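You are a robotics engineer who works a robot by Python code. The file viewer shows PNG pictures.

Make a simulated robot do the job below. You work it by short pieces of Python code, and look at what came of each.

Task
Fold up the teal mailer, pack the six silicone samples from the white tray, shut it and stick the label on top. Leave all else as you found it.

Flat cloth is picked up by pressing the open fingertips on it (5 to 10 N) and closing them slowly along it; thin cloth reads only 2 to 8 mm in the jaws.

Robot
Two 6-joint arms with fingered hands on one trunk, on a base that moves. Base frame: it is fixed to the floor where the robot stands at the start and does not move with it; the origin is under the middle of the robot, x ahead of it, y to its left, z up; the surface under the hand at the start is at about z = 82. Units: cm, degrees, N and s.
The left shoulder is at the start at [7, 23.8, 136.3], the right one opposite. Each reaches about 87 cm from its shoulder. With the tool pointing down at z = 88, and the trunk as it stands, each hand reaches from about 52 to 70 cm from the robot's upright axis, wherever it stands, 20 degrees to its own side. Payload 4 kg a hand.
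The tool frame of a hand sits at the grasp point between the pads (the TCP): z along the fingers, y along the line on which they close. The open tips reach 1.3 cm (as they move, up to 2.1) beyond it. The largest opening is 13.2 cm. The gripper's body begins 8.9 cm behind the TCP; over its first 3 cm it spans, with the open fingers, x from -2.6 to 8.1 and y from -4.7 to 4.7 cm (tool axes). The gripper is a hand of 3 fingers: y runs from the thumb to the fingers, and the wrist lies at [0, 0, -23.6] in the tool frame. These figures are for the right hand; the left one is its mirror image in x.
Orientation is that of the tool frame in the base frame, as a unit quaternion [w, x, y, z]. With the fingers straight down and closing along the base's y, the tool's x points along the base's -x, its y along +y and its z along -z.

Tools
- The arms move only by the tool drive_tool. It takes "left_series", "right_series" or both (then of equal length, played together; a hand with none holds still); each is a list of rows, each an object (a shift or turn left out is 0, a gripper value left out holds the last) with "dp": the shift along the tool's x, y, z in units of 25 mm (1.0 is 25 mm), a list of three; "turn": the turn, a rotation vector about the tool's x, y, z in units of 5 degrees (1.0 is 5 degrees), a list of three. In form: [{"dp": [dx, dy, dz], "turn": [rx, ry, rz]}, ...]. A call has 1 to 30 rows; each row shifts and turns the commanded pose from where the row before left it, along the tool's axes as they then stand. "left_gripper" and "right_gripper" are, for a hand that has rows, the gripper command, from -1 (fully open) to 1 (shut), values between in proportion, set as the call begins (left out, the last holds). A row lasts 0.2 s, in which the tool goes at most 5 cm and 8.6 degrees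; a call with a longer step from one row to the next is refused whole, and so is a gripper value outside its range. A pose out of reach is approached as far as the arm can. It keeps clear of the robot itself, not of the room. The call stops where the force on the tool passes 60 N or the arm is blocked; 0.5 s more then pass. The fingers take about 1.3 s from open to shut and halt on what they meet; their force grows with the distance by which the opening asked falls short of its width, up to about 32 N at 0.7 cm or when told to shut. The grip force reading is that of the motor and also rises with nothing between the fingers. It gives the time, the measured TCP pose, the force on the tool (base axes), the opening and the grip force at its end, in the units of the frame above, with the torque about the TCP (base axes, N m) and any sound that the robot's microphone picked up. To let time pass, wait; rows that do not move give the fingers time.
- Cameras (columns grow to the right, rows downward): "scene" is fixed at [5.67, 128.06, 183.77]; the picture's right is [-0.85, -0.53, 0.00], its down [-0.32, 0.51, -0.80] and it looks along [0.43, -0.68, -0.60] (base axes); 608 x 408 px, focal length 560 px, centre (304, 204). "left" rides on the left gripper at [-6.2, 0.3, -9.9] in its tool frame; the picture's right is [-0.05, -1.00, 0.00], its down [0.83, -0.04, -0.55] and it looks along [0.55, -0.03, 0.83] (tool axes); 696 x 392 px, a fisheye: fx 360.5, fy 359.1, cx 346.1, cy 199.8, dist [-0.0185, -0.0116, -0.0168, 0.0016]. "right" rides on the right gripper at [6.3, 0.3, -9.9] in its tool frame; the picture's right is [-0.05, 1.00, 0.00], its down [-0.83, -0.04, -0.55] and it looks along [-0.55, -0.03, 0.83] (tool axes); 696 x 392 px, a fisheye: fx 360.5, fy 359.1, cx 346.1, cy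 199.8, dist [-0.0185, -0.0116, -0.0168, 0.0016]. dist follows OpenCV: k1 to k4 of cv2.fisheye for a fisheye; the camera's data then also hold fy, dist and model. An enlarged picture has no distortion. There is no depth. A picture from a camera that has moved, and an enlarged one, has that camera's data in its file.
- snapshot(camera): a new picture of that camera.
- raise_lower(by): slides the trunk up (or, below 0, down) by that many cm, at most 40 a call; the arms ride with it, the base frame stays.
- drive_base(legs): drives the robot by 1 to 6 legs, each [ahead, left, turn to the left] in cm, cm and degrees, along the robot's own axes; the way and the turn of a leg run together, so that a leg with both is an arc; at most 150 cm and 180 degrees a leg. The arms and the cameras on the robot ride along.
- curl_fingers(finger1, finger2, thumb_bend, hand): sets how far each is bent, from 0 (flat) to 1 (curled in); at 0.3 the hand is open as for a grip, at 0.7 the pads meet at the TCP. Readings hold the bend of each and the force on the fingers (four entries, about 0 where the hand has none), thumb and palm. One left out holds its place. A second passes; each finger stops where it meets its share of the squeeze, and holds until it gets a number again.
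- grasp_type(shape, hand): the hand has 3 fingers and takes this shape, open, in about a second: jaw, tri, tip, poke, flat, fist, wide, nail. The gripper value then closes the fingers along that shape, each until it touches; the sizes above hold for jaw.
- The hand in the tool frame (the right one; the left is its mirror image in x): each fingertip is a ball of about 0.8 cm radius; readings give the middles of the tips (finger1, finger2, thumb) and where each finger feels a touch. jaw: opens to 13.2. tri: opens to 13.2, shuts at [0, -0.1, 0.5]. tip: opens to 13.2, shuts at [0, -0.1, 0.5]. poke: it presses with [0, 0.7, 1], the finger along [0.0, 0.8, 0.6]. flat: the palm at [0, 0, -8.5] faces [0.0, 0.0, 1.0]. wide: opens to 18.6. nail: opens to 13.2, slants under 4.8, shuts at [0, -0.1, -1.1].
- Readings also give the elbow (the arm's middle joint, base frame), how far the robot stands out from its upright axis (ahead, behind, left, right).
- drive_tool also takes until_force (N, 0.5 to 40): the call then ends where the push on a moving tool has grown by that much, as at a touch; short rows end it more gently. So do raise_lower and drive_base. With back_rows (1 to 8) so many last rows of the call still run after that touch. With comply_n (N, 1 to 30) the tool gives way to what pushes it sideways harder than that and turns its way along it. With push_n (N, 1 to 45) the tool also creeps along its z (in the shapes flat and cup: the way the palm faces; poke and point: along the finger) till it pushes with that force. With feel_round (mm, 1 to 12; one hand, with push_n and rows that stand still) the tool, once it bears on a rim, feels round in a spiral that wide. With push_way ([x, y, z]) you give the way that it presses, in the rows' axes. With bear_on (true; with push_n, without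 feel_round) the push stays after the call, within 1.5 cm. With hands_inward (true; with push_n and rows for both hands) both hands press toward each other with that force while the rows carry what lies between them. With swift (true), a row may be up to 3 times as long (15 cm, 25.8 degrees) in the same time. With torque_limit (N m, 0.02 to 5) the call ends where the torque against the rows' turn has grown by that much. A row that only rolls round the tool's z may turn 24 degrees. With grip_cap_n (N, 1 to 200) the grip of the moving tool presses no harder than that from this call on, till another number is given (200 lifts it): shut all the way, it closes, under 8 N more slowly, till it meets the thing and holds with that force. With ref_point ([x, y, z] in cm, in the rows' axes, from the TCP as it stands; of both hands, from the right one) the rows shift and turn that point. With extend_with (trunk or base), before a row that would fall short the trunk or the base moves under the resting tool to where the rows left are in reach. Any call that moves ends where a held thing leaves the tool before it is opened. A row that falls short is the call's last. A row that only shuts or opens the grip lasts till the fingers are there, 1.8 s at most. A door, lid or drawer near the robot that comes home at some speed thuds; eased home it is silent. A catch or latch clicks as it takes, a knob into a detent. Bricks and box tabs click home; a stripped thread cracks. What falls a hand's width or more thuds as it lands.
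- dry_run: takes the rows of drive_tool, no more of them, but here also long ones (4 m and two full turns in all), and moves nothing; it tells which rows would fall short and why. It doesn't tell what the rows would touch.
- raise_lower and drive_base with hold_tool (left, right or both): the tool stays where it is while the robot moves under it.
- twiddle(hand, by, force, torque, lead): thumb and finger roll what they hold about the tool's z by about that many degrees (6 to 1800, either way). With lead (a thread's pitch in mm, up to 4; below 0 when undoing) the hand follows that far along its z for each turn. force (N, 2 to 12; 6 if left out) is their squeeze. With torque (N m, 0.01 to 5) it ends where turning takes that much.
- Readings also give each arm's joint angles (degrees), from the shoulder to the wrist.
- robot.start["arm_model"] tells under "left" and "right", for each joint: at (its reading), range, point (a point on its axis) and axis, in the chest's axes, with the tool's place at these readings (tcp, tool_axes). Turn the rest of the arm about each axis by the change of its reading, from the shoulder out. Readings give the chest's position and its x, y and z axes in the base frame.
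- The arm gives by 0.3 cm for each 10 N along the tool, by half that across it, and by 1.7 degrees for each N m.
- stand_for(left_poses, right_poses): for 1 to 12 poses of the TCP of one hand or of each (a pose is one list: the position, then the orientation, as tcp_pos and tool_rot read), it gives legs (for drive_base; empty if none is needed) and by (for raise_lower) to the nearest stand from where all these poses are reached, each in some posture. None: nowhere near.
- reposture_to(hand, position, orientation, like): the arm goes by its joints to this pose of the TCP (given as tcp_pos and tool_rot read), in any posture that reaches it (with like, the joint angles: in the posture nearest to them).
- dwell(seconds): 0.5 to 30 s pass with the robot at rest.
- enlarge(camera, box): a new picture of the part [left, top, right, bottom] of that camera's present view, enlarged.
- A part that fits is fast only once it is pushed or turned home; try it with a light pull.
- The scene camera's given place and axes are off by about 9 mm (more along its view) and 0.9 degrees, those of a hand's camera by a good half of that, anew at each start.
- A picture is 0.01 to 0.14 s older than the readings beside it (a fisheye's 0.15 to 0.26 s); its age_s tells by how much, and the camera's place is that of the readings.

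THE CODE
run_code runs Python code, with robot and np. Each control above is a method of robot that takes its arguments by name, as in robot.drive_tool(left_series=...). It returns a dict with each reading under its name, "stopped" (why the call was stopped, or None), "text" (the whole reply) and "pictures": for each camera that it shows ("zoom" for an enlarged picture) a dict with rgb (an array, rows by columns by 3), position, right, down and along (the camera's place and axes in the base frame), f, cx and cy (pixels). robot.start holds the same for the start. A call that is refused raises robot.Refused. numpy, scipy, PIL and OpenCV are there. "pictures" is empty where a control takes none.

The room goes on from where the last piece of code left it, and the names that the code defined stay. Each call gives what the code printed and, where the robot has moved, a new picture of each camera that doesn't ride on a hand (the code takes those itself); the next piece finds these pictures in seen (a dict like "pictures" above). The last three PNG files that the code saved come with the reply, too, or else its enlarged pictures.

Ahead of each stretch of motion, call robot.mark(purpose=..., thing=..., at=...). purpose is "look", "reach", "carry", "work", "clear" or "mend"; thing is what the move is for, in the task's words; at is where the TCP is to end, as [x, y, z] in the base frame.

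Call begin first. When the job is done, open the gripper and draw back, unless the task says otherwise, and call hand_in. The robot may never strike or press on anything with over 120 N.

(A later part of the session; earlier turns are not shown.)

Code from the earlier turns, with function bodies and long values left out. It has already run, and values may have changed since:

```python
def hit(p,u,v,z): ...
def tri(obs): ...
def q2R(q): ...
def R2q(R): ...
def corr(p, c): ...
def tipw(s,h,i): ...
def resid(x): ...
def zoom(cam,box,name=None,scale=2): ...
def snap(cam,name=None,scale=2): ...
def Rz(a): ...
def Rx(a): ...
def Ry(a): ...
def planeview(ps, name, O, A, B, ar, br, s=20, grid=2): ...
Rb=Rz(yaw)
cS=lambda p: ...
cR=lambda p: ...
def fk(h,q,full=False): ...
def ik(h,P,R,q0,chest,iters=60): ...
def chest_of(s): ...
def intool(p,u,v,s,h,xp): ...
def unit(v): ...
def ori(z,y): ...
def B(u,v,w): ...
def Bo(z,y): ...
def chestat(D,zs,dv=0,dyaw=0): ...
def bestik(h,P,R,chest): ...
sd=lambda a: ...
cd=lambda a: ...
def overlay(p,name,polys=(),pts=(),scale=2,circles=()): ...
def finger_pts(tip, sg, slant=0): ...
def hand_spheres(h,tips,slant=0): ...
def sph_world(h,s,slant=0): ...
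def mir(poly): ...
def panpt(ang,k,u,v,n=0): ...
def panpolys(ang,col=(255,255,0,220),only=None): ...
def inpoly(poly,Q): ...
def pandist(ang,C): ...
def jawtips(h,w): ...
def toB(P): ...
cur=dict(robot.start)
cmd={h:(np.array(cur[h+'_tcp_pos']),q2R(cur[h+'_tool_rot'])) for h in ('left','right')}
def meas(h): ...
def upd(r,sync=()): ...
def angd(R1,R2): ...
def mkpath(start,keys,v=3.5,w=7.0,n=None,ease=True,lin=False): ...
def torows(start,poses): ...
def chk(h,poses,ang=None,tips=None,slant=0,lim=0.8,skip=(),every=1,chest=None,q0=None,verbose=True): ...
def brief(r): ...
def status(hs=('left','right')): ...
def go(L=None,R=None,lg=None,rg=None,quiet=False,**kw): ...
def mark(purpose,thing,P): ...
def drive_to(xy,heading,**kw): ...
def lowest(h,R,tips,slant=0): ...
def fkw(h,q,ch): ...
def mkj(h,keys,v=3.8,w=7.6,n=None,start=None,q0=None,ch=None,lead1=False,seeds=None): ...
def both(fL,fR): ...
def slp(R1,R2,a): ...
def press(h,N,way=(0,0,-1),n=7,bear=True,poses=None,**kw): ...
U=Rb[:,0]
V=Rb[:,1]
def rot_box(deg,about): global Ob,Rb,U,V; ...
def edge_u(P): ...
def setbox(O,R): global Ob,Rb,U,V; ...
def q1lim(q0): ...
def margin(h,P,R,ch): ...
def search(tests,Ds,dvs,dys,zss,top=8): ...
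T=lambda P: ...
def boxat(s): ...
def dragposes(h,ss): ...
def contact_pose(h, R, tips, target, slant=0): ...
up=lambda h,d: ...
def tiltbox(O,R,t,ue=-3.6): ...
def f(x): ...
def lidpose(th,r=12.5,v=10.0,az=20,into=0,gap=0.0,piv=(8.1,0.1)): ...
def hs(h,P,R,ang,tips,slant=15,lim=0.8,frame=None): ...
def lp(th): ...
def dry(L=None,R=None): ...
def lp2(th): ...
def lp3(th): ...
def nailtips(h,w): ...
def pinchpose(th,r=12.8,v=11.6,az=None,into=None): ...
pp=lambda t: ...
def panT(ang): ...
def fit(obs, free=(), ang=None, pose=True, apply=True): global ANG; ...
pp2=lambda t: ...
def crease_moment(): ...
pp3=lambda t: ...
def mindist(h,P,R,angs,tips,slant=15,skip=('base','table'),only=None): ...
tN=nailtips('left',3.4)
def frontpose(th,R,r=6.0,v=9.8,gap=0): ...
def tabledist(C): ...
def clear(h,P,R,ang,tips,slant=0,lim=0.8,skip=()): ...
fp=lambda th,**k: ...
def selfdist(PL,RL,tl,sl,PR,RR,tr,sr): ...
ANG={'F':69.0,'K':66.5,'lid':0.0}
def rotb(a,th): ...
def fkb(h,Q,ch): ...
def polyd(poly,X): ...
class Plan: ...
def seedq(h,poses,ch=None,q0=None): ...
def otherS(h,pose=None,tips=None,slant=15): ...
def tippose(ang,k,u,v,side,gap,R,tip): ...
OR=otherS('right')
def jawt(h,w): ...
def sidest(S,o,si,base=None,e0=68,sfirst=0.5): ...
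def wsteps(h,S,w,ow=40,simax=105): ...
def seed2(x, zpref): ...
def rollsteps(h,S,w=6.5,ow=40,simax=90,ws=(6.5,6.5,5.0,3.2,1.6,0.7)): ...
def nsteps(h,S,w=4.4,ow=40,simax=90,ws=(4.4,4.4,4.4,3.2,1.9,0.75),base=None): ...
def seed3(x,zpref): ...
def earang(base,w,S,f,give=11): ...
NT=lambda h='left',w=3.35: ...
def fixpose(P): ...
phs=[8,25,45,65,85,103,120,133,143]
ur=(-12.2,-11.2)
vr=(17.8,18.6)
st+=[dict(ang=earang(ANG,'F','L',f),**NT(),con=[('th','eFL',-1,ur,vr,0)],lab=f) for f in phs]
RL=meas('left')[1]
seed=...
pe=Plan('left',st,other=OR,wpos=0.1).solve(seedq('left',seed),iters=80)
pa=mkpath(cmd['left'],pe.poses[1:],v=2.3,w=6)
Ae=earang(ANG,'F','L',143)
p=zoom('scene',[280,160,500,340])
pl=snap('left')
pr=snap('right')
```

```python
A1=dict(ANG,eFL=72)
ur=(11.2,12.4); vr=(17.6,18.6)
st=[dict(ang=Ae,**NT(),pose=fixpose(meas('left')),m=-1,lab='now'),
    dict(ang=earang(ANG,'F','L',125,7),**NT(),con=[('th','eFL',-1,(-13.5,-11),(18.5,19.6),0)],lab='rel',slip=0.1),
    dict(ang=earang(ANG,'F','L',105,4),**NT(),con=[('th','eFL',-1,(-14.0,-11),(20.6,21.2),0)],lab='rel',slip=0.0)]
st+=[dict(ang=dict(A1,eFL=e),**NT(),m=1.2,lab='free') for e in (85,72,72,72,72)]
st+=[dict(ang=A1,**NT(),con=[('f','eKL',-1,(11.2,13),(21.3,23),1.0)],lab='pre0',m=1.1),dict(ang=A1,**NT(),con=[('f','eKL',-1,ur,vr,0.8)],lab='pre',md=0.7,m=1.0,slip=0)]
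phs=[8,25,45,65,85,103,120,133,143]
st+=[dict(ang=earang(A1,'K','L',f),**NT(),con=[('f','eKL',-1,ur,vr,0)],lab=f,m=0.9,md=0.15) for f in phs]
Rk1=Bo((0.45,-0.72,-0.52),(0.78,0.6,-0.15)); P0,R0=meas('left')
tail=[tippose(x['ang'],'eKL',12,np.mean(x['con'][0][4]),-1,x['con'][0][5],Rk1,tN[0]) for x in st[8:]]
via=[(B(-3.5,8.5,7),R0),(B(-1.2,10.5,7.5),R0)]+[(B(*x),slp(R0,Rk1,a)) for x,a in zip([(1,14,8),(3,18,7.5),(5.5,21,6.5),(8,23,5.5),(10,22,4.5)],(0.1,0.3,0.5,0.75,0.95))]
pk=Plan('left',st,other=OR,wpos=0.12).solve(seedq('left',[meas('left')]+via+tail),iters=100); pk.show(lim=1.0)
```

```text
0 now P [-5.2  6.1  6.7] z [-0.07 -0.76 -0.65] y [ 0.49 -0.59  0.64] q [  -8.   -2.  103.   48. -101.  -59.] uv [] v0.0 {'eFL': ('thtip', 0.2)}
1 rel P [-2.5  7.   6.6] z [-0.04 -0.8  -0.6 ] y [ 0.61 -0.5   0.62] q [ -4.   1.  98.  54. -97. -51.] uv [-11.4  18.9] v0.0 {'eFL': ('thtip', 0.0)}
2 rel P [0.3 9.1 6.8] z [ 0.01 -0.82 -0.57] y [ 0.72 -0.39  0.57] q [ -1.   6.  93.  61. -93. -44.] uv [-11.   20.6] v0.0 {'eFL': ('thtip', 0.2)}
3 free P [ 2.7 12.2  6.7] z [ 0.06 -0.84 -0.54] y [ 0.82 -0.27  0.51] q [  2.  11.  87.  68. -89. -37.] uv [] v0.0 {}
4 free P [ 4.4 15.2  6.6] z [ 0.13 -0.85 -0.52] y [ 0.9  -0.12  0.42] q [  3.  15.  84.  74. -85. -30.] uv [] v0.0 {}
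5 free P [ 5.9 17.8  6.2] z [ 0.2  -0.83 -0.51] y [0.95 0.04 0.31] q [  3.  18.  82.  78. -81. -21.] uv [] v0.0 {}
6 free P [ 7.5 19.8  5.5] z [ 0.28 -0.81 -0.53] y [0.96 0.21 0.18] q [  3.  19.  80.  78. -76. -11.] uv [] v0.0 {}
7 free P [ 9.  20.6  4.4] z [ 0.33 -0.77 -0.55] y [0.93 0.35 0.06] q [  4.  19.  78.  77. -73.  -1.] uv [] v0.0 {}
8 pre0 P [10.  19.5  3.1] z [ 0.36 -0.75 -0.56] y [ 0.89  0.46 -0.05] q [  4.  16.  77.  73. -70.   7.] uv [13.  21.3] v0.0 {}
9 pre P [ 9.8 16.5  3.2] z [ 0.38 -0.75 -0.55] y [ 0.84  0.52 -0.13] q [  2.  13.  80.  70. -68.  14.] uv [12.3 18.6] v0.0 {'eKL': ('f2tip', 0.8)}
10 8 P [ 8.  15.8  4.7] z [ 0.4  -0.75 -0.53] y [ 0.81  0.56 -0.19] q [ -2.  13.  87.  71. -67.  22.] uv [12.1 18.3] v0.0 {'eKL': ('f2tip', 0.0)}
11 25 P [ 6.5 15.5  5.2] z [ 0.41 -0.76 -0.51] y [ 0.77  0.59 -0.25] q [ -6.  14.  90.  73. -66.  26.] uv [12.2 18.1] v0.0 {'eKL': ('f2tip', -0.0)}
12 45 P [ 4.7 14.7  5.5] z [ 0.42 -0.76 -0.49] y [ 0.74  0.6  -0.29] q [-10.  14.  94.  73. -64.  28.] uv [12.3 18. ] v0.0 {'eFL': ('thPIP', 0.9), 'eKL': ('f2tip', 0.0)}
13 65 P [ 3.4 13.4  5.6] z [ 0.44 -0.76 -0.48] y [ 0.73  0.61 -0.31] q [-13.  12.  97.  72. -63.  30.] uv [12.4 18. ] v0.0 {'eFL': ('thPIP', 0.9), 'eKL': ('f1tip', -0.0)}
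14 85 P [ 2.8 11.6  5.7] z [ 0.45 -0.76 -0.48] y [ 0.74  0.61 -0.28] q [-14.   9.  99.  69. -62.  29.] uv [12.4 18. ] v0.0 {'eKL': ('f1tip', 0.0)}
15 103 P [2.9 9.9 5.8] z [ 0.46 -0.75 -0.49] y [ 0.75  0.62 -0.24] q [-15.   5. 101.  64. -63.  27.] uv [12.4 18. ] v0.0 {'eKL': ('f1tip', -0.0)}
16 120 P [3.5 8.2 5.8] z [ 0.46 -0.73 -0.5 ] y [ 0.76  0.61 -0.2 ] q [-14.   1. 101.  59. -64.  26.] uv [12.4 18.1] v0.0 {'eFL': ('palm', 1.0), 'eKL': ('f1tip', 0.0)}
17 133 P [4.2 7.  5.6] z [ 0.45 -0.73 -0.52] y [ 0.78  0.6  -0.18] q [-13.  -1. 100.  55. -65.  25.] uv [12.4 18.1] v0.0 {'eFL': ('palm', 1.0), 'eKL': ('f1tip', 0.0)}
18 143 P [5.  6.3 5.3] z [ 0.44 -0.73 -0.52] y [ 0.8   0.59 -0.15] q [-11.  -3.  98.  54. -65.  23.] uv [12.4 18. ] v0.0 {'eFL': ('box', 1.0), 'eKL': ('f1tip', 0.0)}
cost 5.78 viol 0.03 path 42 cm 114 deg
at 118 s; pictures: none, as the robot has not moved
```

```python
pa=mkpath(cmd['left'],pk.poses[1:10],v=2.8,w=7); pb=mkpath(pa[-1],pk.poses[10:],v=2.2,w=6)
print(len(pa),len(pb)); assert dry(L=pa+pb)
mark('reach','back left ear of the teal mailer',pa[-1][0])
r=go(L=pa)
pl=snap('left'); overlay(pl,'c.png',panpolys(A1),scale=2)
if not r['stopped'] and np.linalg.norm(cur['left_wrist_force'])<2.5:
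    mark('work','back left ear of the teal mailer',pb[-1][0])
    r=go(L=pb); status(('right',))
Ae=earang(A1,'K','L',143)
p=zoom('scene',[280,160,500,340]); overlay(p,'a.png',panpolys(Ae),scale=2)
pl=snap('left'); overlay(pl,'b.png',panpolys(Ae),scale=2)
```

```text
15 9
t 122.0 stopped: None
left B [ 9.82 16.37  3.19] err [-0.01 -0.08  0.03] 0.46 F [ 0.43 -0.11  0.  ] w 3.35 ff [0.0, 0.1, 0.1, 0.1, 0.1, 0.0] q [  1.8  12.7  80.7  70.2 -68.5  14.6]
   | right_still pressing with: 27 | right_touch: [-, [-1.55, 1.46, 0.97], -] | left joints allow a turn about the tool's z of: [180.0, -150.0]
t 124.2 stopped: None
left B [4.87 6.24 5.56] err [-0.12 -0.03  0.21] 0.34 F [ 0.69 -0.36  0.5 ] w 3.36 ff [0.5, 0.0, 0.0, 0.1, 0.1, 0.0] q [-11.6  -2.9  99.3  53.5 -65.9  23.3]
   | left_touch: [[-1.61, 2.81, -0.45], -, -] | right_still pressing with: 27 | right_touch: [-, [-1.61, 1.58, 1.06], -] | left joints allow a turn about the tool's z of: [190.0, -140.0]
t 124.2 stopped: None
right B [ 2.28 -4.61  2.41] err [0.   0.58 0.55] 1.29 F [ 0.41  0.91 28.1 ] w 0.63 ff [0.0, 27.6, 0.0, 0.0, 0.0, 0.0] q [ -5.8  -1.4  95.6  44.1 -83.5  65.1]
   | left_touch: [[-1.61, 2.81, -0.45], -, -] | right_still pressing with: 27 | right_touch: [-, [-1.61, 1.58, 1.06], -] | left joints allow a turn about the tool's z of: [190.0, -140.0]
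at 124 s; pictures: scene, c.png, a.png, b.png
```

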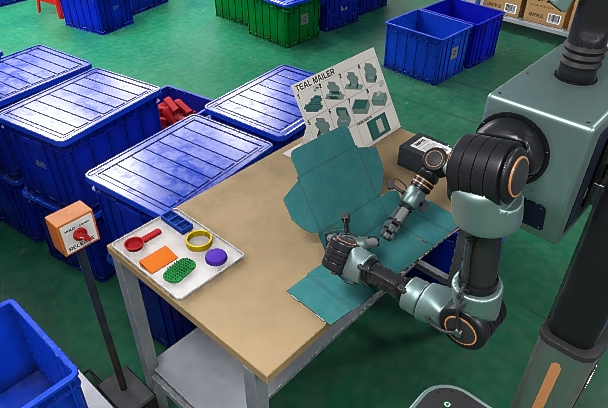

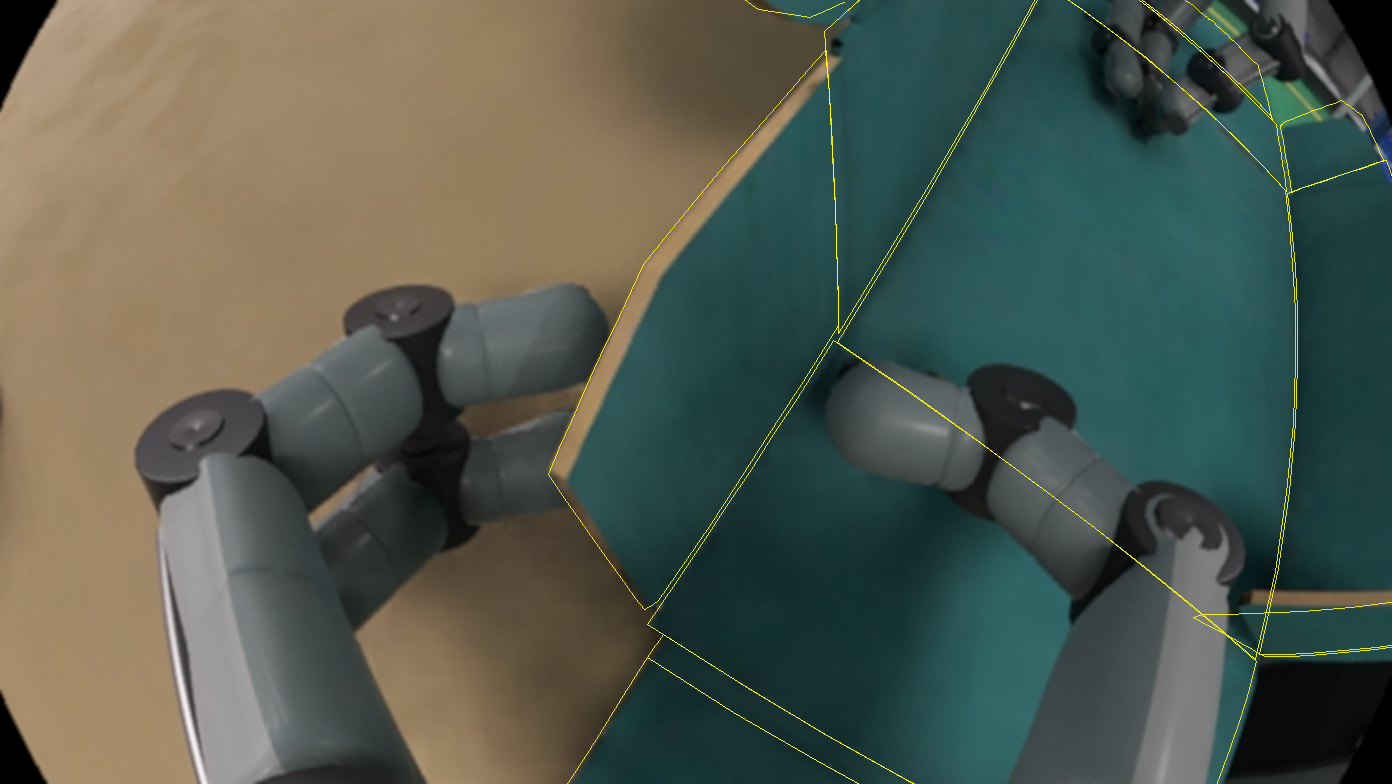

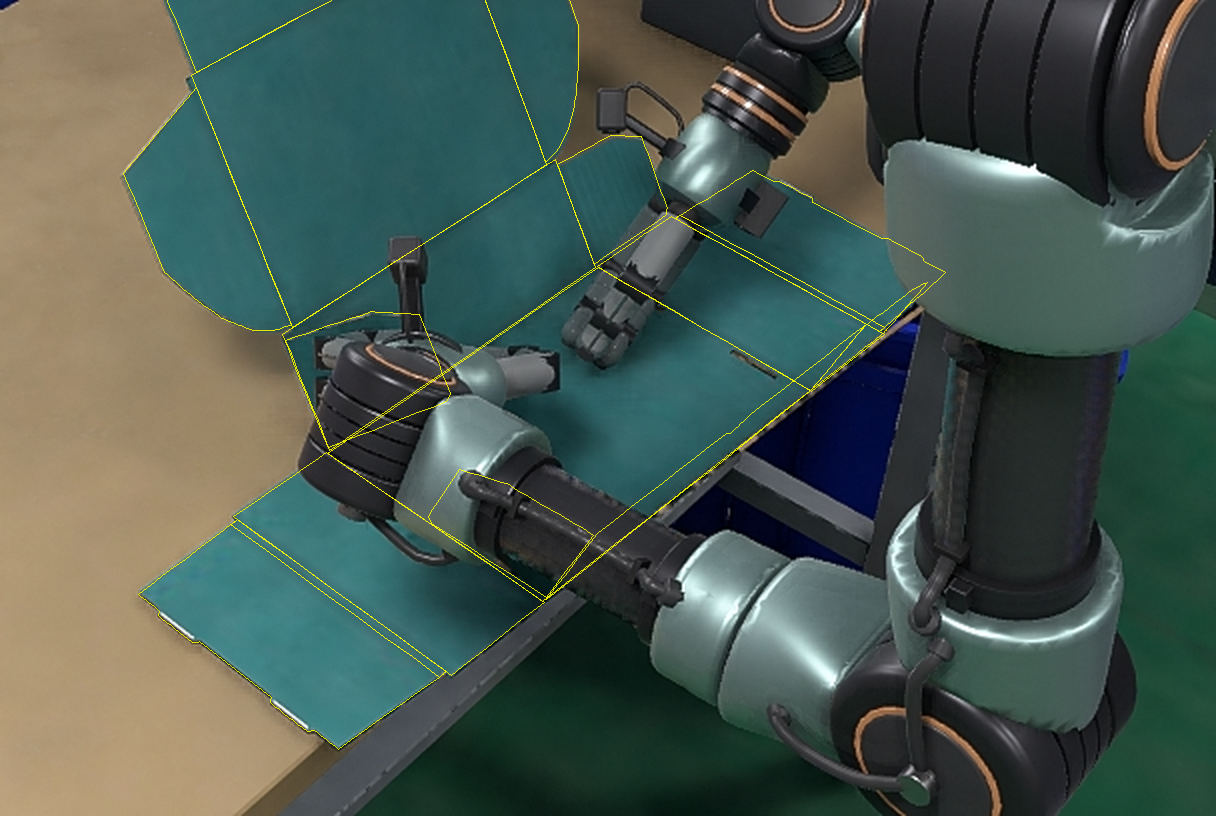

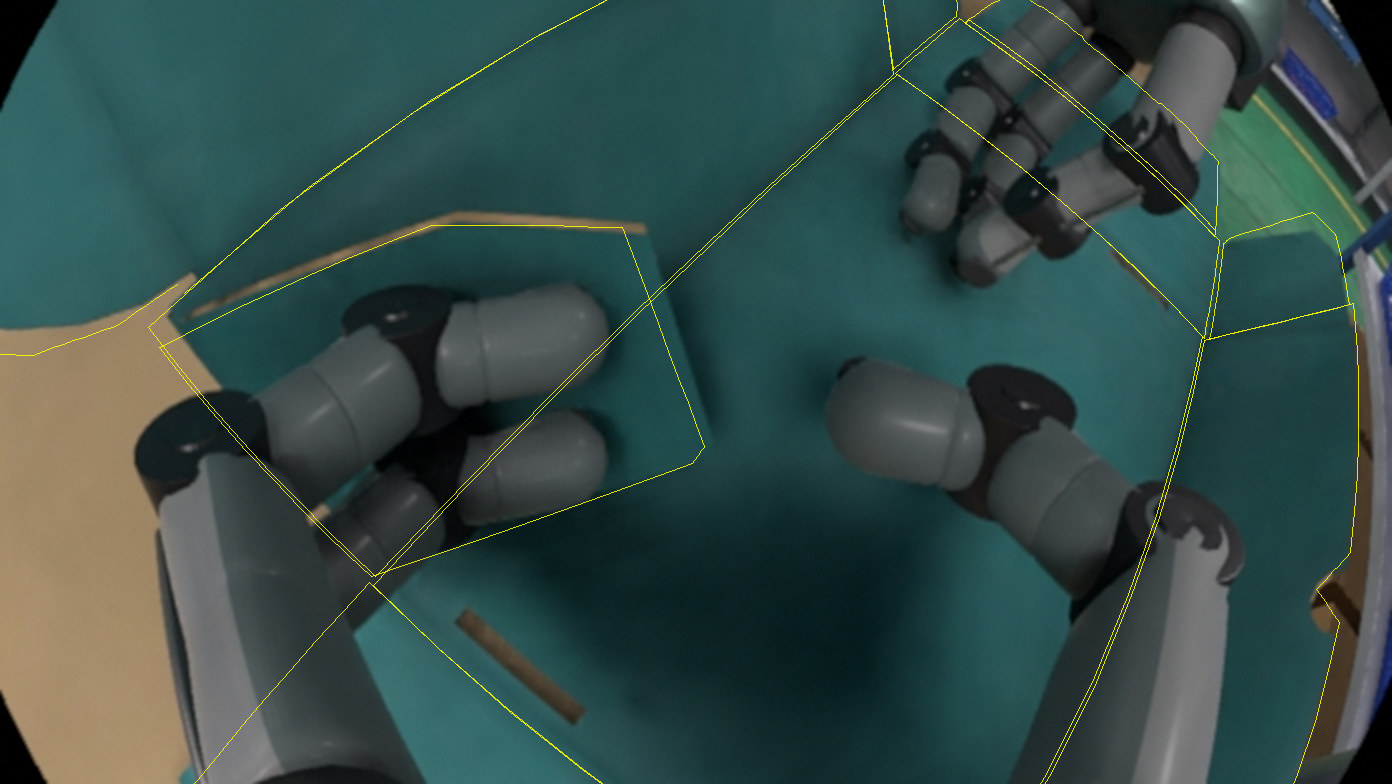

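```python
NT=lambda h='left',w=3.35: dict(tips=nailtips(h,w),slant=72)
ANG=dict(F=62,K=63,lid=0,eFL=72,eKL=72)
def wsteps(h,S,w,ow=40,simax=90,uh=-7.05):
    sg=1 if S=='L' else -1; V2=lambda a,b:(sg*a,sg*b); tp=jawt(h,w); st=[]
    fc=lambda g,ur=(-7.0,-2):('f','i'+S,-1,ur,V2(25,27.2),g)
    tc=lambda g:('th','o'+S,1,(-7.0,-2),V2(17.6,19.4),g)
    add=lambda a,con,lab,**k: st.append(dict(ang=a,tips=tp,slant=15,con=con,lab=lab,**{'m':0.8,**k}))
    add(sidest(S,0,0,e0=72),[fc(0.45,(uh-2.3,uh-2.2)),('th','o'+S,1,(-10,-2),V2(17.6,19.4),0.8)],'prehook',md=0.3)
    add(sidest(S,0,0,e0=72),[fc(0.45,(uh,uh+0.02)),tc(0.8)],'hook',mg={'table':0.15},md=0.15,slip=0)
    for o in np.linspace(0,ow,5)[1:]: add(sidest(S,o,0,e0=72),[fc(0),tc(0.8*(o<ow))],'%d/0'%o,mg={'table':0.4})
    for si in np.linspace(0,simax,7)[1:]: add(sidest(S,ow,si,e0=72),[fc(0),tc(0)],'%d/%d'%(ow,si))
    return st
for ow in (33,40):
    st=wsteps('left','L',6.5,ow)
    sdp=[seed2(x,(0.95,-0.15,-0.2)) for x in st]
    Q0=seedq('left',sdp,q0=[-44,2,0,94,156,-25,-42])
    pw=Plan('left',st,other=OR).solve(Q0,iters=100); pw.show()
```

```text
0 prehook P [-10.6  21.3   0.2] z [ 0.94 -0.1  -0.32] y [-0.07  0.87 -0.49] q [-47.   1.  98. 156. -22. -39.] uv [-9.2 25.3 -9.1 17.6] v0.0 {}
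1 hook P [-8.4 21.4  0.1] z [ 0.95 -0.1  -0.3 ] y [-0.05  0.87 -0.48] q [-44.   1.  96. 156. -22. -40.] uv [-7.  25.3 -7.  17.6] v0.1 {'iL': ('f1d', 0.2), 'table': ('f1tip', 0.3)}
2 8/0 P [-8.2 21.3  1.6] z [ 0.96 -0.09 -0.28] y [ 0.    0.95 -0.32] q [-45.   0.  99. 156. -22. -51.] uv [-6.6 25.4 -7.  17.6] v0.3 {'iL': ('f1d', -0.2), 'table': ('f1tip', 0.4)}
3 16/0 P [-8.  21.1  2.8] z [ 0.96 -0.09 -0.26] y [ 0.04  0.98 -0.18] q [-46.  -1. 100. 156. -22. -60.] uv [-6.3 25.4 -7.  17.6] v0.4 {'iL': ('f1d', -0.2), 'table': ('f2tip', 0.4)}
4 24/0 P [-7.8 20.7  3.9] z [ 0.97 -0.1  -0.22] y [ 0.09  1.   -0.03] q [-46.  -1. 101. 156. -23. -69.] uv [-5.9 25.4 -7.  17.6] v0.3 {'iL': ('f1d', -0.2)}
5 33/0 P [-7.7 20.4  4.7] z [ 0.98 -0.09 -0.2 ] y [0.13 0.97 0.2 ] q [-47.  -2. 102. 157. -25. -83.] uv [-5.7 25.5 -7.1 17.6] v0.4 {'oL': ('thtip', 0.0), 'iL': ('f1d', -0.1)}
6 33/15 P [-7.5 20.3  5.4] z [ 0.98 -0.11 -0.16] y [0.17 0.91 0.37] q [-46.  -1. 101. 156. -27. -93.] uv [-5.5 25.7 -7.1 17.7] v0.2 {'oL': ('thtip', 0.0), 'iL': ('f1d', -0.0)}
7 33/30 P [-7.3 20.   6.1] z [ 0.97 -0.17 -0.15] y [0.22 0.83 0.52] q [-46.   1. 102. 153. -28. -99.] uv [-5.1 25.9 -7.  17.7] v0.1 {'oL': ('thd', -0.0), 'iL': ('f1tip', 0.0)}
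8 33/45 P [-6.9 19.6  6.6] z [ 0.95 -0.24 -0.19] y [0.3  0.7  0.65] q [-46.   4. 105. 142. -25. -97.] uv [-4.5 26.  -7.  17.7] v0.0 {'oL': ('thd', -0.1), 'iL': ('f1tip', 0.0)}
9 33/60 P [-6.5 19.   7.1] z [ 0.92 -0.31 -0.25] y [0.39 0.53 0.75] q [-47.   6. 110. 124. -22. -87.] uv [-3.9 26.3 -7.  17.7] v0.1 {'oL': ('thd', -0.1), 'iL': ('f1tip', 0.0)}
10 33/75 P [-6.2 18.2  7.5] z [ 0.87 -0.37 -0.33] y [0.46 0.34 0.82] q [-46.   9. 114. 101. -22. -73.] uv [-3.4 26.7 -7.  17.6] v0.1 {'oL': ('thd', -0.1), 'iL': ('f1tip', -0.0)}
11 33/90 P [-5.9 17.3  7.7] z [ 0.81 -0.4  -0.42] y [0.5  0.13 0.85] q [-45.   9. 118.  74. -25. -57.] uv [-3.2 27.2 -7.  17.5] v0.1 {'oL': ('thd', -0.1), 'iL': ('f1tip', 0.0)}
cost 7.64 viol 2.13 path 12 cm 114 deg
0 prehook P [-10.6  21.3   0.2] z [ 0.94 -0.1  -0.32] y [-0.07  0.87 -0.49] q [-47.   1.  98. 156. -22. -39.] uv [-9.2 25.3 -9.1 17.6] v0.0 {}
1 hook P [-8.4 21.4  0.1] z [ 0.95 -0.1  -0.3 ] y [-0.05  0.87 -0.48] q [-44.   1.  96. 156. -22. -40.] uv [-7.  25.3 -7.  17.6] v0.1 {'iL': ('f1d', 0.2), 'table': ('f1tip', 0.3)}
2 10/0 P [-8.1 21.3  1.8] z [ 0.96 -0.1  -0.27] y [ 0.01  0.96 -0.29] q [-45.   0.  99. 156. -22. -53.] uv [-6.5 25.4 -7.  17.6] v0.3 {'iL': ('f1d', -0.2), 'table': ('f2tip', 0.5)}
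3 20/0 P [-7.9 20.9  3.3] z [ 0.97 -0.1  -0.23] y [ 0.08  0.99 -0.12] q [-46.  -0. 100. 156. -23. -63.] uv [-6.  25.4 -7.  17.6] v0.3 {'iL': ('f1d', -0.2)}
4 30/0 P [-7.7 20.4  4.6] z [ 0.98 -0.1  -0.19] y [0.12 0.99 0.06] q [-46.  -1. 101. 156. -25. -75.] uv [-5.8 25.4 -7.  17.7] v0.2 {'iL': ('f1d', -0.1)}
5 40/0 P [-7.6 19.9  5.7] z [ 0.98 -0.11 -0.15] y [0.15 0.94 0.31] q [-47.  -2. 101. 156. -28. -90.] uv [-5.6 25.6 -7.  17.7] v0.2 {'oL': ('thtip', 0.0), 'iL': ('f1d', -0.0)}
6 40/15 P [-7.4 19.7  6.4] z [ 0.98 -0.15 -0.12] y [0.19 0.86 0.48] q [-46.  -1. 101. 155. -30. -99.] uv [-5.3 25.8 -7.  17.8] v0.0 {'oL': ('thd', -0.0), 'iL': ('f1tip', 0.0)}
7 40/30 P [-7.1 19.3  6.9] z [ 0.97 -0.21 -0.14] y [0.25 0.75 0.61] q [ -46.    2.  104.  148.  -28. -100.] uv [-4.9 25.9 -7.  17.8] v0.1 {'oL': ('thd', -0.1), 'iL': ('f1tip', 0.0)}
8 40/45 P [-6.8 18.8  7.4] z [ 0.94 -0.28 -0.2 ] y [0.34 0.61 0.72] q [-47.   4. 108. 134. -24. -95.] uv [-4.3 26.  -7.  17.7] v0.1 {'oL': ('thd', -0.1), 'iL': ('f1tip', 0.0)}
9 40/60 P [-6.4 18.1  7.8] z [ 0.9  -0.33 -0.28] y [0.41 0.44 0.8 ] q [-47.   6. 113. 113. -21. -83.] uv [-3.8 26.3 -7.  17.7] v0.2 {'oL': ('thd', -0.1), 'iL': ('f1tip', -0.0)}
10 40/75 P [-6.2 17.3  8.1] z [ 0.86 -0.36 -0.36] y [0.46 0.24 0.85] q [-47.   6. 117.  85. -22. -66.] uv [-3.4 26.7 -7.  17.6] v0.2 {'oL': ('thd', -0.1), 'iL': ('f1tip', -0.0)}
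11 40/90 P [-5.9 16.3  8.2] z [ 0.81 -0.35 -0.47] y [0.51 0.02 0.86] q [-46.   2. 122.  57. -27. -52.] uv [-3.2 27.2 -7.  17.6] v0.1 {'oL': ('thd', -0.1), 'iL': ('f1tip', 0.0)}
cost 8.14 viol 1.80 path 13 cm 121 deg
at 124 s; pictures: none, as the robot has not moved
```

```python
st=wsteps('left','L',6.5,36); sdp=[seed2(x,(0.95,-0.15,-0.2)) for x in st]
pw=Plan('left',st,other=OR).solve(seedq('left',sdp,q0=[-44,2,0,94,156,-25,-42]),iters=100)
A2=dict(ANG)
JT=lambda h='left',w=6.5: dict(tips=jawt(h,w),slant=15)
st=[dict(ang=dict(A2,eKL=143,K=56),**NT(),pose=fixpose(meas('left')),m=-1,lab='now'),
    dict(ang=earang(A2,'K','L',125,6),**NT(),con=[('f','eKL',-1,(11,13.5),(18.2,19.6),0)],lab='rel',slip=0.1,m=0.7),
    dict(ang=earang(A2,'K','L',100,3),**NT(),con=[('f','eKL',-1,(11,13.5),(19.0,20.6),0)],lab='rel',slip=0.0,m=0.7)]
st+=[dict(ang=dict(A2,eKL=e),**NT(),m=1.0,lab='free') for e in (80,72,72)]
st+=[dict(ang=A2,**JT(),m=1.5,lab='open') for e in range(5)]
st+=[dict(ang=A2,**JT(),m=0.8,lab='open')]
st+=[dict(ang=A2,**JT(),m=0,pose=fixpose(pw.poses[0]),lab='prehook')]
P0,R0=meas('left'); R1=pw.poses[0][1]
via=[(B(*x),slp(R0,R1,a)) for x,a in zip([(3.5,8,6),(2.5,11,6),(2,14.5,6),(1.5,18,6),(0,21,6),(-2.5,23,6),(-5,23.5,5.5),(-7.5,23,5),(-9.5,22.5,4),(-11,22,3),(-11.3,21.5,1.5)],(0,0.03,0.08,0.15,0.25,0.37,0.5,0.63,0.75,0.87,0.95))]
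Q0=seedq('left',[meas('left')]+via+[pw.poses[0]]); print(Q0.round(0))
pt=Plan('left',st,other=OR,wpos=0.12).solve(Q0,iters=100); pt.show(lim=1.0)
```

```text
[[-11.  -3.  99.  54. -66.  23.]
 [-13.   1. 101.  57. -66.  24.]
 [-16.   7. 103.  63. -62.  25.]
 [-18.  14. 103.  71. -57.  26.]
 [-21.  20. 103.  79. -51.  25.]
 [-26.  25. 104.  88. -42.  24.]
 [-34.  28. 106.  99. -33.  19.]
 [-40.  26. 107. 109. -25.  11.]
 [-46.  21. 108. 120. -21.  -1.]
 [-49.  14. 107. 133. -20. -15.]
 [-51.   8. 105. 145. -20. -27.]
 [-50.   3. 101. 152. -21. -35.]
 [-47.   1.  98. 156. -22. -39.]]
0 now P [4.9 6.2 5.6] z [ 0.44 -0.73 -0.52] y [ 0.8   0.58 -0.15] q [-11.  -3.  99.  54. -66.  23.] uv [] v0.0 {'eKL': ('f1DIP', 0.2)}
1 rel P [3.9 7.6 6.3] z [ 0.46 -0.73 -0.5 ] y [ 0.78  0.6  -0.17] q [-13.   0. 101.  57. -64.  25.] uv [13.  18.4] v0.0 {'eKL': ('f1tip', 0.0)}
2 rel P [ 2.8 10.   7.2] z [ 0.49 -0.73 -0.48] y [ 0.76  0.63 -0.19] q [-17.   5. 104.  64. -61.  27.] uv [13.5 19. ] v0.0 {'eKL': ('f1tip', 0.0)}
3 free P [ 2.1 13.4  7.9] z [ 0.52 -0.72 -0.45] y [ 0.72  0.66 -0.22] q [-19.  13. 105.  72. -56.  28.] uv [] v0.0 {'eKL': ('f1tip', 1.0)}
4 free P [ 1.4 16.4  8.3] z [ 0.57 -0.71 -0.41] y [ 0.67  0.69 -0.25] q [-22.  19. 106.  82. -50.  28.] uv [] v0.0 {'eFL': ('thDIP', 1.0)}
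5 free P [ 0.2 18.9  8.4] z [ 0.64 -0.67 -0.38] y [ 0.61  0.74 -0.28] q [-27.  23. 107.  91. -42.  25.] uv [] v0.0 {}
6 open P [-1.4 20.6  8.2] z [ 0.71 -0.61 -0.35] y [ 0.53  0.79 -0.3 ] q [-33.  25. 108. 100. -34.  19.] uv [] v0.0 {}
7 open P [-3.4 21.4  7.9] z [ 0.78 -0.54 -0.32] y [ 0.45  0.84 -0.32] q [-38.  24. 109. 109. -28.  10.] uv [] v0.0 {}
8 open P [-5.4 21.7  7.4] z [ 0.84 -0.45 -0.29] y [ 0.35  0.87 -0.34] q [-43.  21. 109. 121. -24.  -2.] uv [] v0.0 {}
9 open P [-7.4 21.8  6.7] z [ 0.89 -0.36 -0.27] y [ 0.25  0.89 -0.37] q [-47.  16. 109. 133. -22. -15.] uv [] v0.0 {}
10 open P [-9.2 21.7  5.5] z [ 0.92 -0.27 -0.27] y [ 0.14  0.9  -0.41] q [-50.  10. 107. 143. -22. -26.] uv [] v0.0 {}
11 open P [-10.3  21.6   3.1] z [ 0.94 -0.18 -0.29] y [ 0.03  0.89 -0.45] q [-49.   5. 103. 150. -22. -34.] uv [] v0.0 {'iL': ('f2tip', 0.8)}
12 prehook P [-10.6  21.3   0.2] z [ 0.94 -0.1  -0.32] y [-0.07  0.87 -0.49] q [-47.   1.  98. 156. -22. -39.] uv [] v0.0 {}
cost 2.91 viol 0.00 path 31 cm 67 deg
at 124 s; pictures: none, as the robot has not moved
```

```python
cmd['left']=meas('left')
pa=mkpath(cmd['left'],pt.poses[1:],v=2.7,w=7)
k=next(i for i,(P,R) in enumerate(pa) if toB(P)[1]>17.5); print(len(pa),k)
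assert dry(L=pa)
mark('clear','back left ear of the teal mailer',pa[k][0])
r=go(L=pa[:k+1])
assert not r['stopped']
mark('reach','left side wall of the teal mailer',pa[-1][0])
r=go(L=pa[k+1:],lg=0.02); status(('right',)); print(cur['left_fingertips'])
p=zoom('scene',[280,160,500,340]); overlay(p,'a.png',panpolys(ANG),scale=2)
pl=snap('left'); PL,RL=meas('left')
tedge=[np.array([40.9+0.158*y,y,82.1]) for y in (-30,0,30,45,60,70)]
overlay(pl,'b.png',panpolys(ANG)+[(tedge,(255,0,0,200))],scale=2,circles=[(PL+RL@np.array(t),0.8) for t in cur['left_fingertips']])
pr=snap('right'); overlay(pr,'c.png',panpolys(ANG),scale=2)
```

```text
14 5
t 126.6 stopped: None
left B [ 0.08 18.93  8.46] err [-0.09  0.04  0.06] 0.25 F [ 0.02 -0.1   0.3 ] w 3.37 ff [0.0, 0.0, 0.1, 0.1, 0.1, 0.0] q [-28.1  23.3 107.4  90.3 -41.8  24.9]
   | right_still pressing with: 27 | right_touch: [-, [-1.64, 1.59, 0.98], -] | left joints allow a turn about the tool's z of: [190.0, -140.0]
t 129.2 stopped: None
left B [-10.58  21.31   0.24] err [-0.02 -0.    0.07] 0.17 F [ 0.22 -0.05  0.4 ] w 6.42 ff [0.1, 0.0, 0.1, 0.1, 0.0, 0.1] q [-47.7   0.6  98.1 156.5 -22.1 -39.4]
   | right_still pressing with: 27 | right_touch: [-, [-1.56, 1.54, 0.98], -] | left joints allow a turn about the tool's z of: [130.0, -210.0]
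t 129.2 stopped: None
right B [ 2.25 -4.61  2.43] err [-0.02  0.59  0.57] 1.26 F [ 2.19  1.2  26.5 ] w 0.61 ff [0.0, 26.8, 0.0, 0.0, 0.0, 0.0] q [ -5.7  -1.4  95.5  44.1 -83.4  65. ]
   | right_still pressing with: 27 | right_touch: [-, [-1.56, 1.54, 0.98], -] | left joints allow a turn about the tool's z of: [130.0, -210.0]
[[-1.21, 4.02, 0.01], [1.19, 3.97, -0.05], [-0.01, -4.15, -0.13]]
at 129 s; pictures: scene, a.png, b.png, c.png
```

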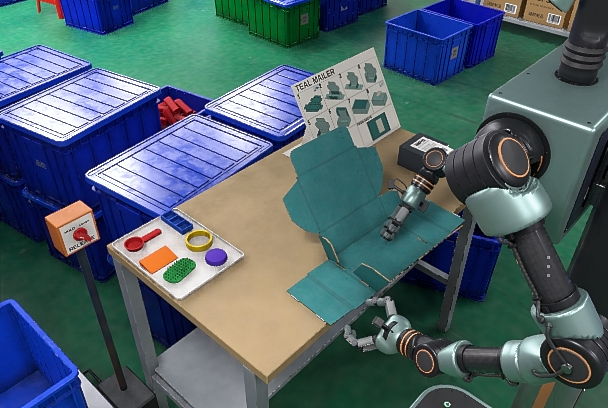

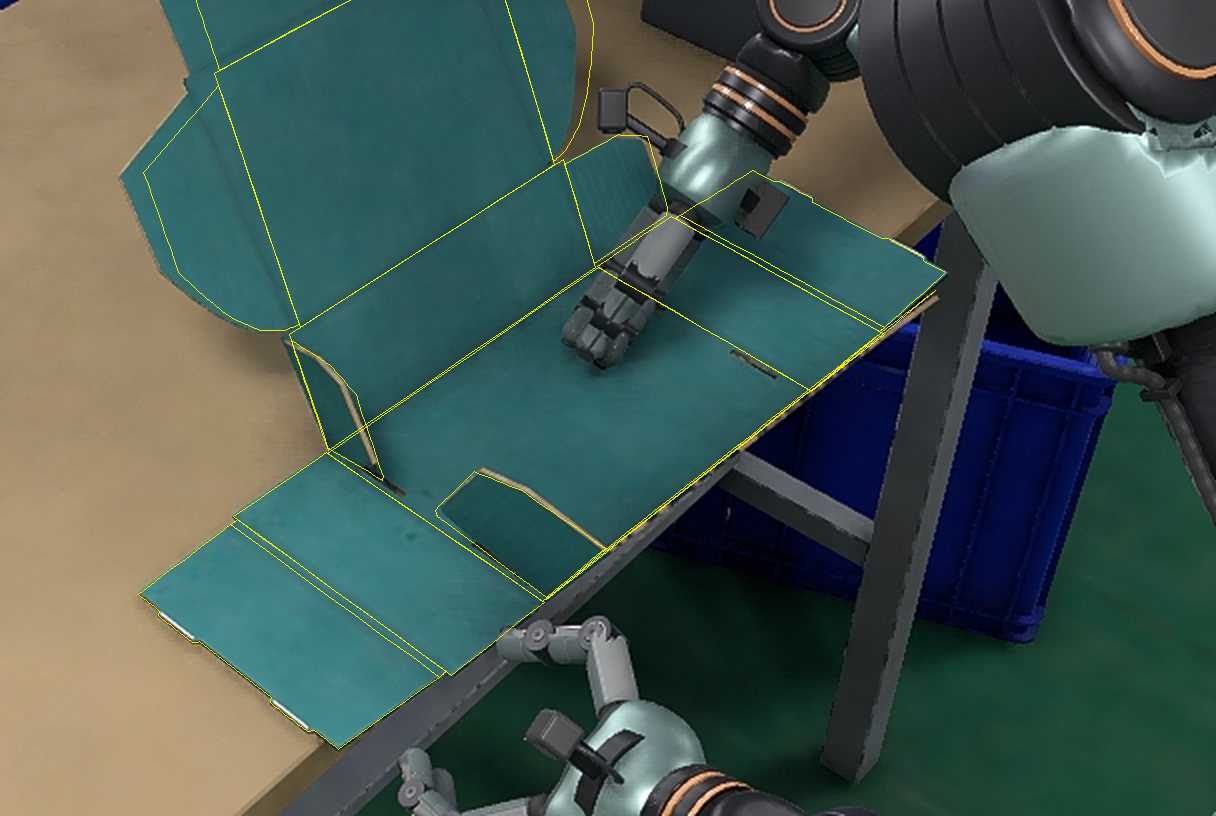

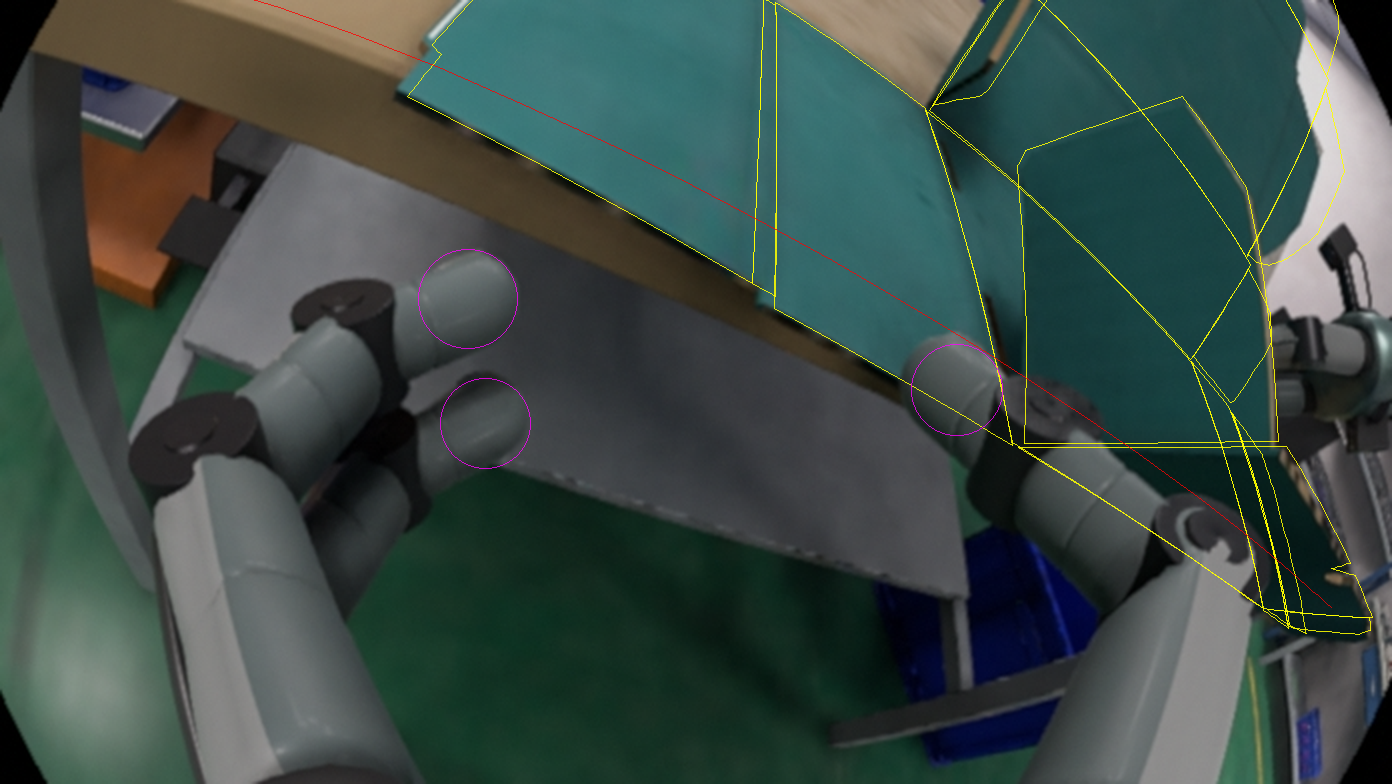

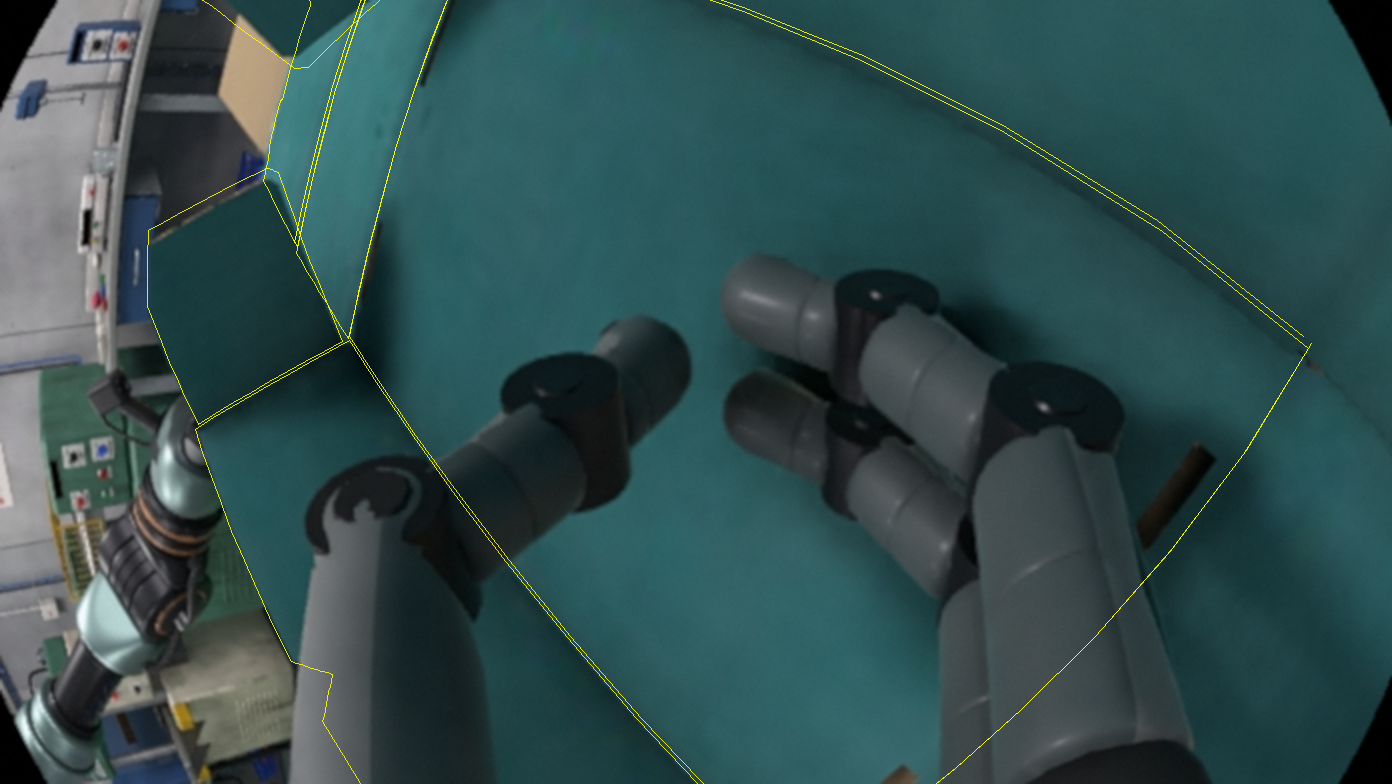

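```python
z1=zoom('left',[120,0,400,160]); overlay(z1,'a.png',panpolys(ANG,only=['iL','sL','oL'])+[(tedge,(255,0,0,200))],scale=2)
z2=zoom('scene',[300,275,380,335]); overlay(z2,'b.png',panpolys(ANG,only=['iL','sL','oL'])+[(tedge,(255,0,0,200))],scale=2)
z3=zoom('left',[170,180,560,390],'c.png')
a=fit([(p,120,178,2,'flL',28.5,18.1,0),(p,285,341,2,'K',15.65,12.25,0),(p,377,477,2,'eKL',8.7,19.95,0),(p,342,384,2,'eKL',15.0,17.45,0),(p,481,469,2,'eFL',-13.8,19.95,0),(p,607,549,2,'F',-15.5,12.25,0),(pr,197,428,2,'F',-15.5,12.25,0),(pr,150,238,2,'eFL',-13.8,19.95,0)],free=('F','K','lid','eKL','eFL'),pose=False)
```

```text
dpose [0. 0. 0.] {'F': 61.2, 'K': 66.4, 'lid': -16.3, 'eKL': 70.2, 'eFL': 74.8} res [0.05 0.67 0.53 0.79 0.13 0.18 0.11 0.17]
at 129 s; pictures: a.png, b.png, c.png
```

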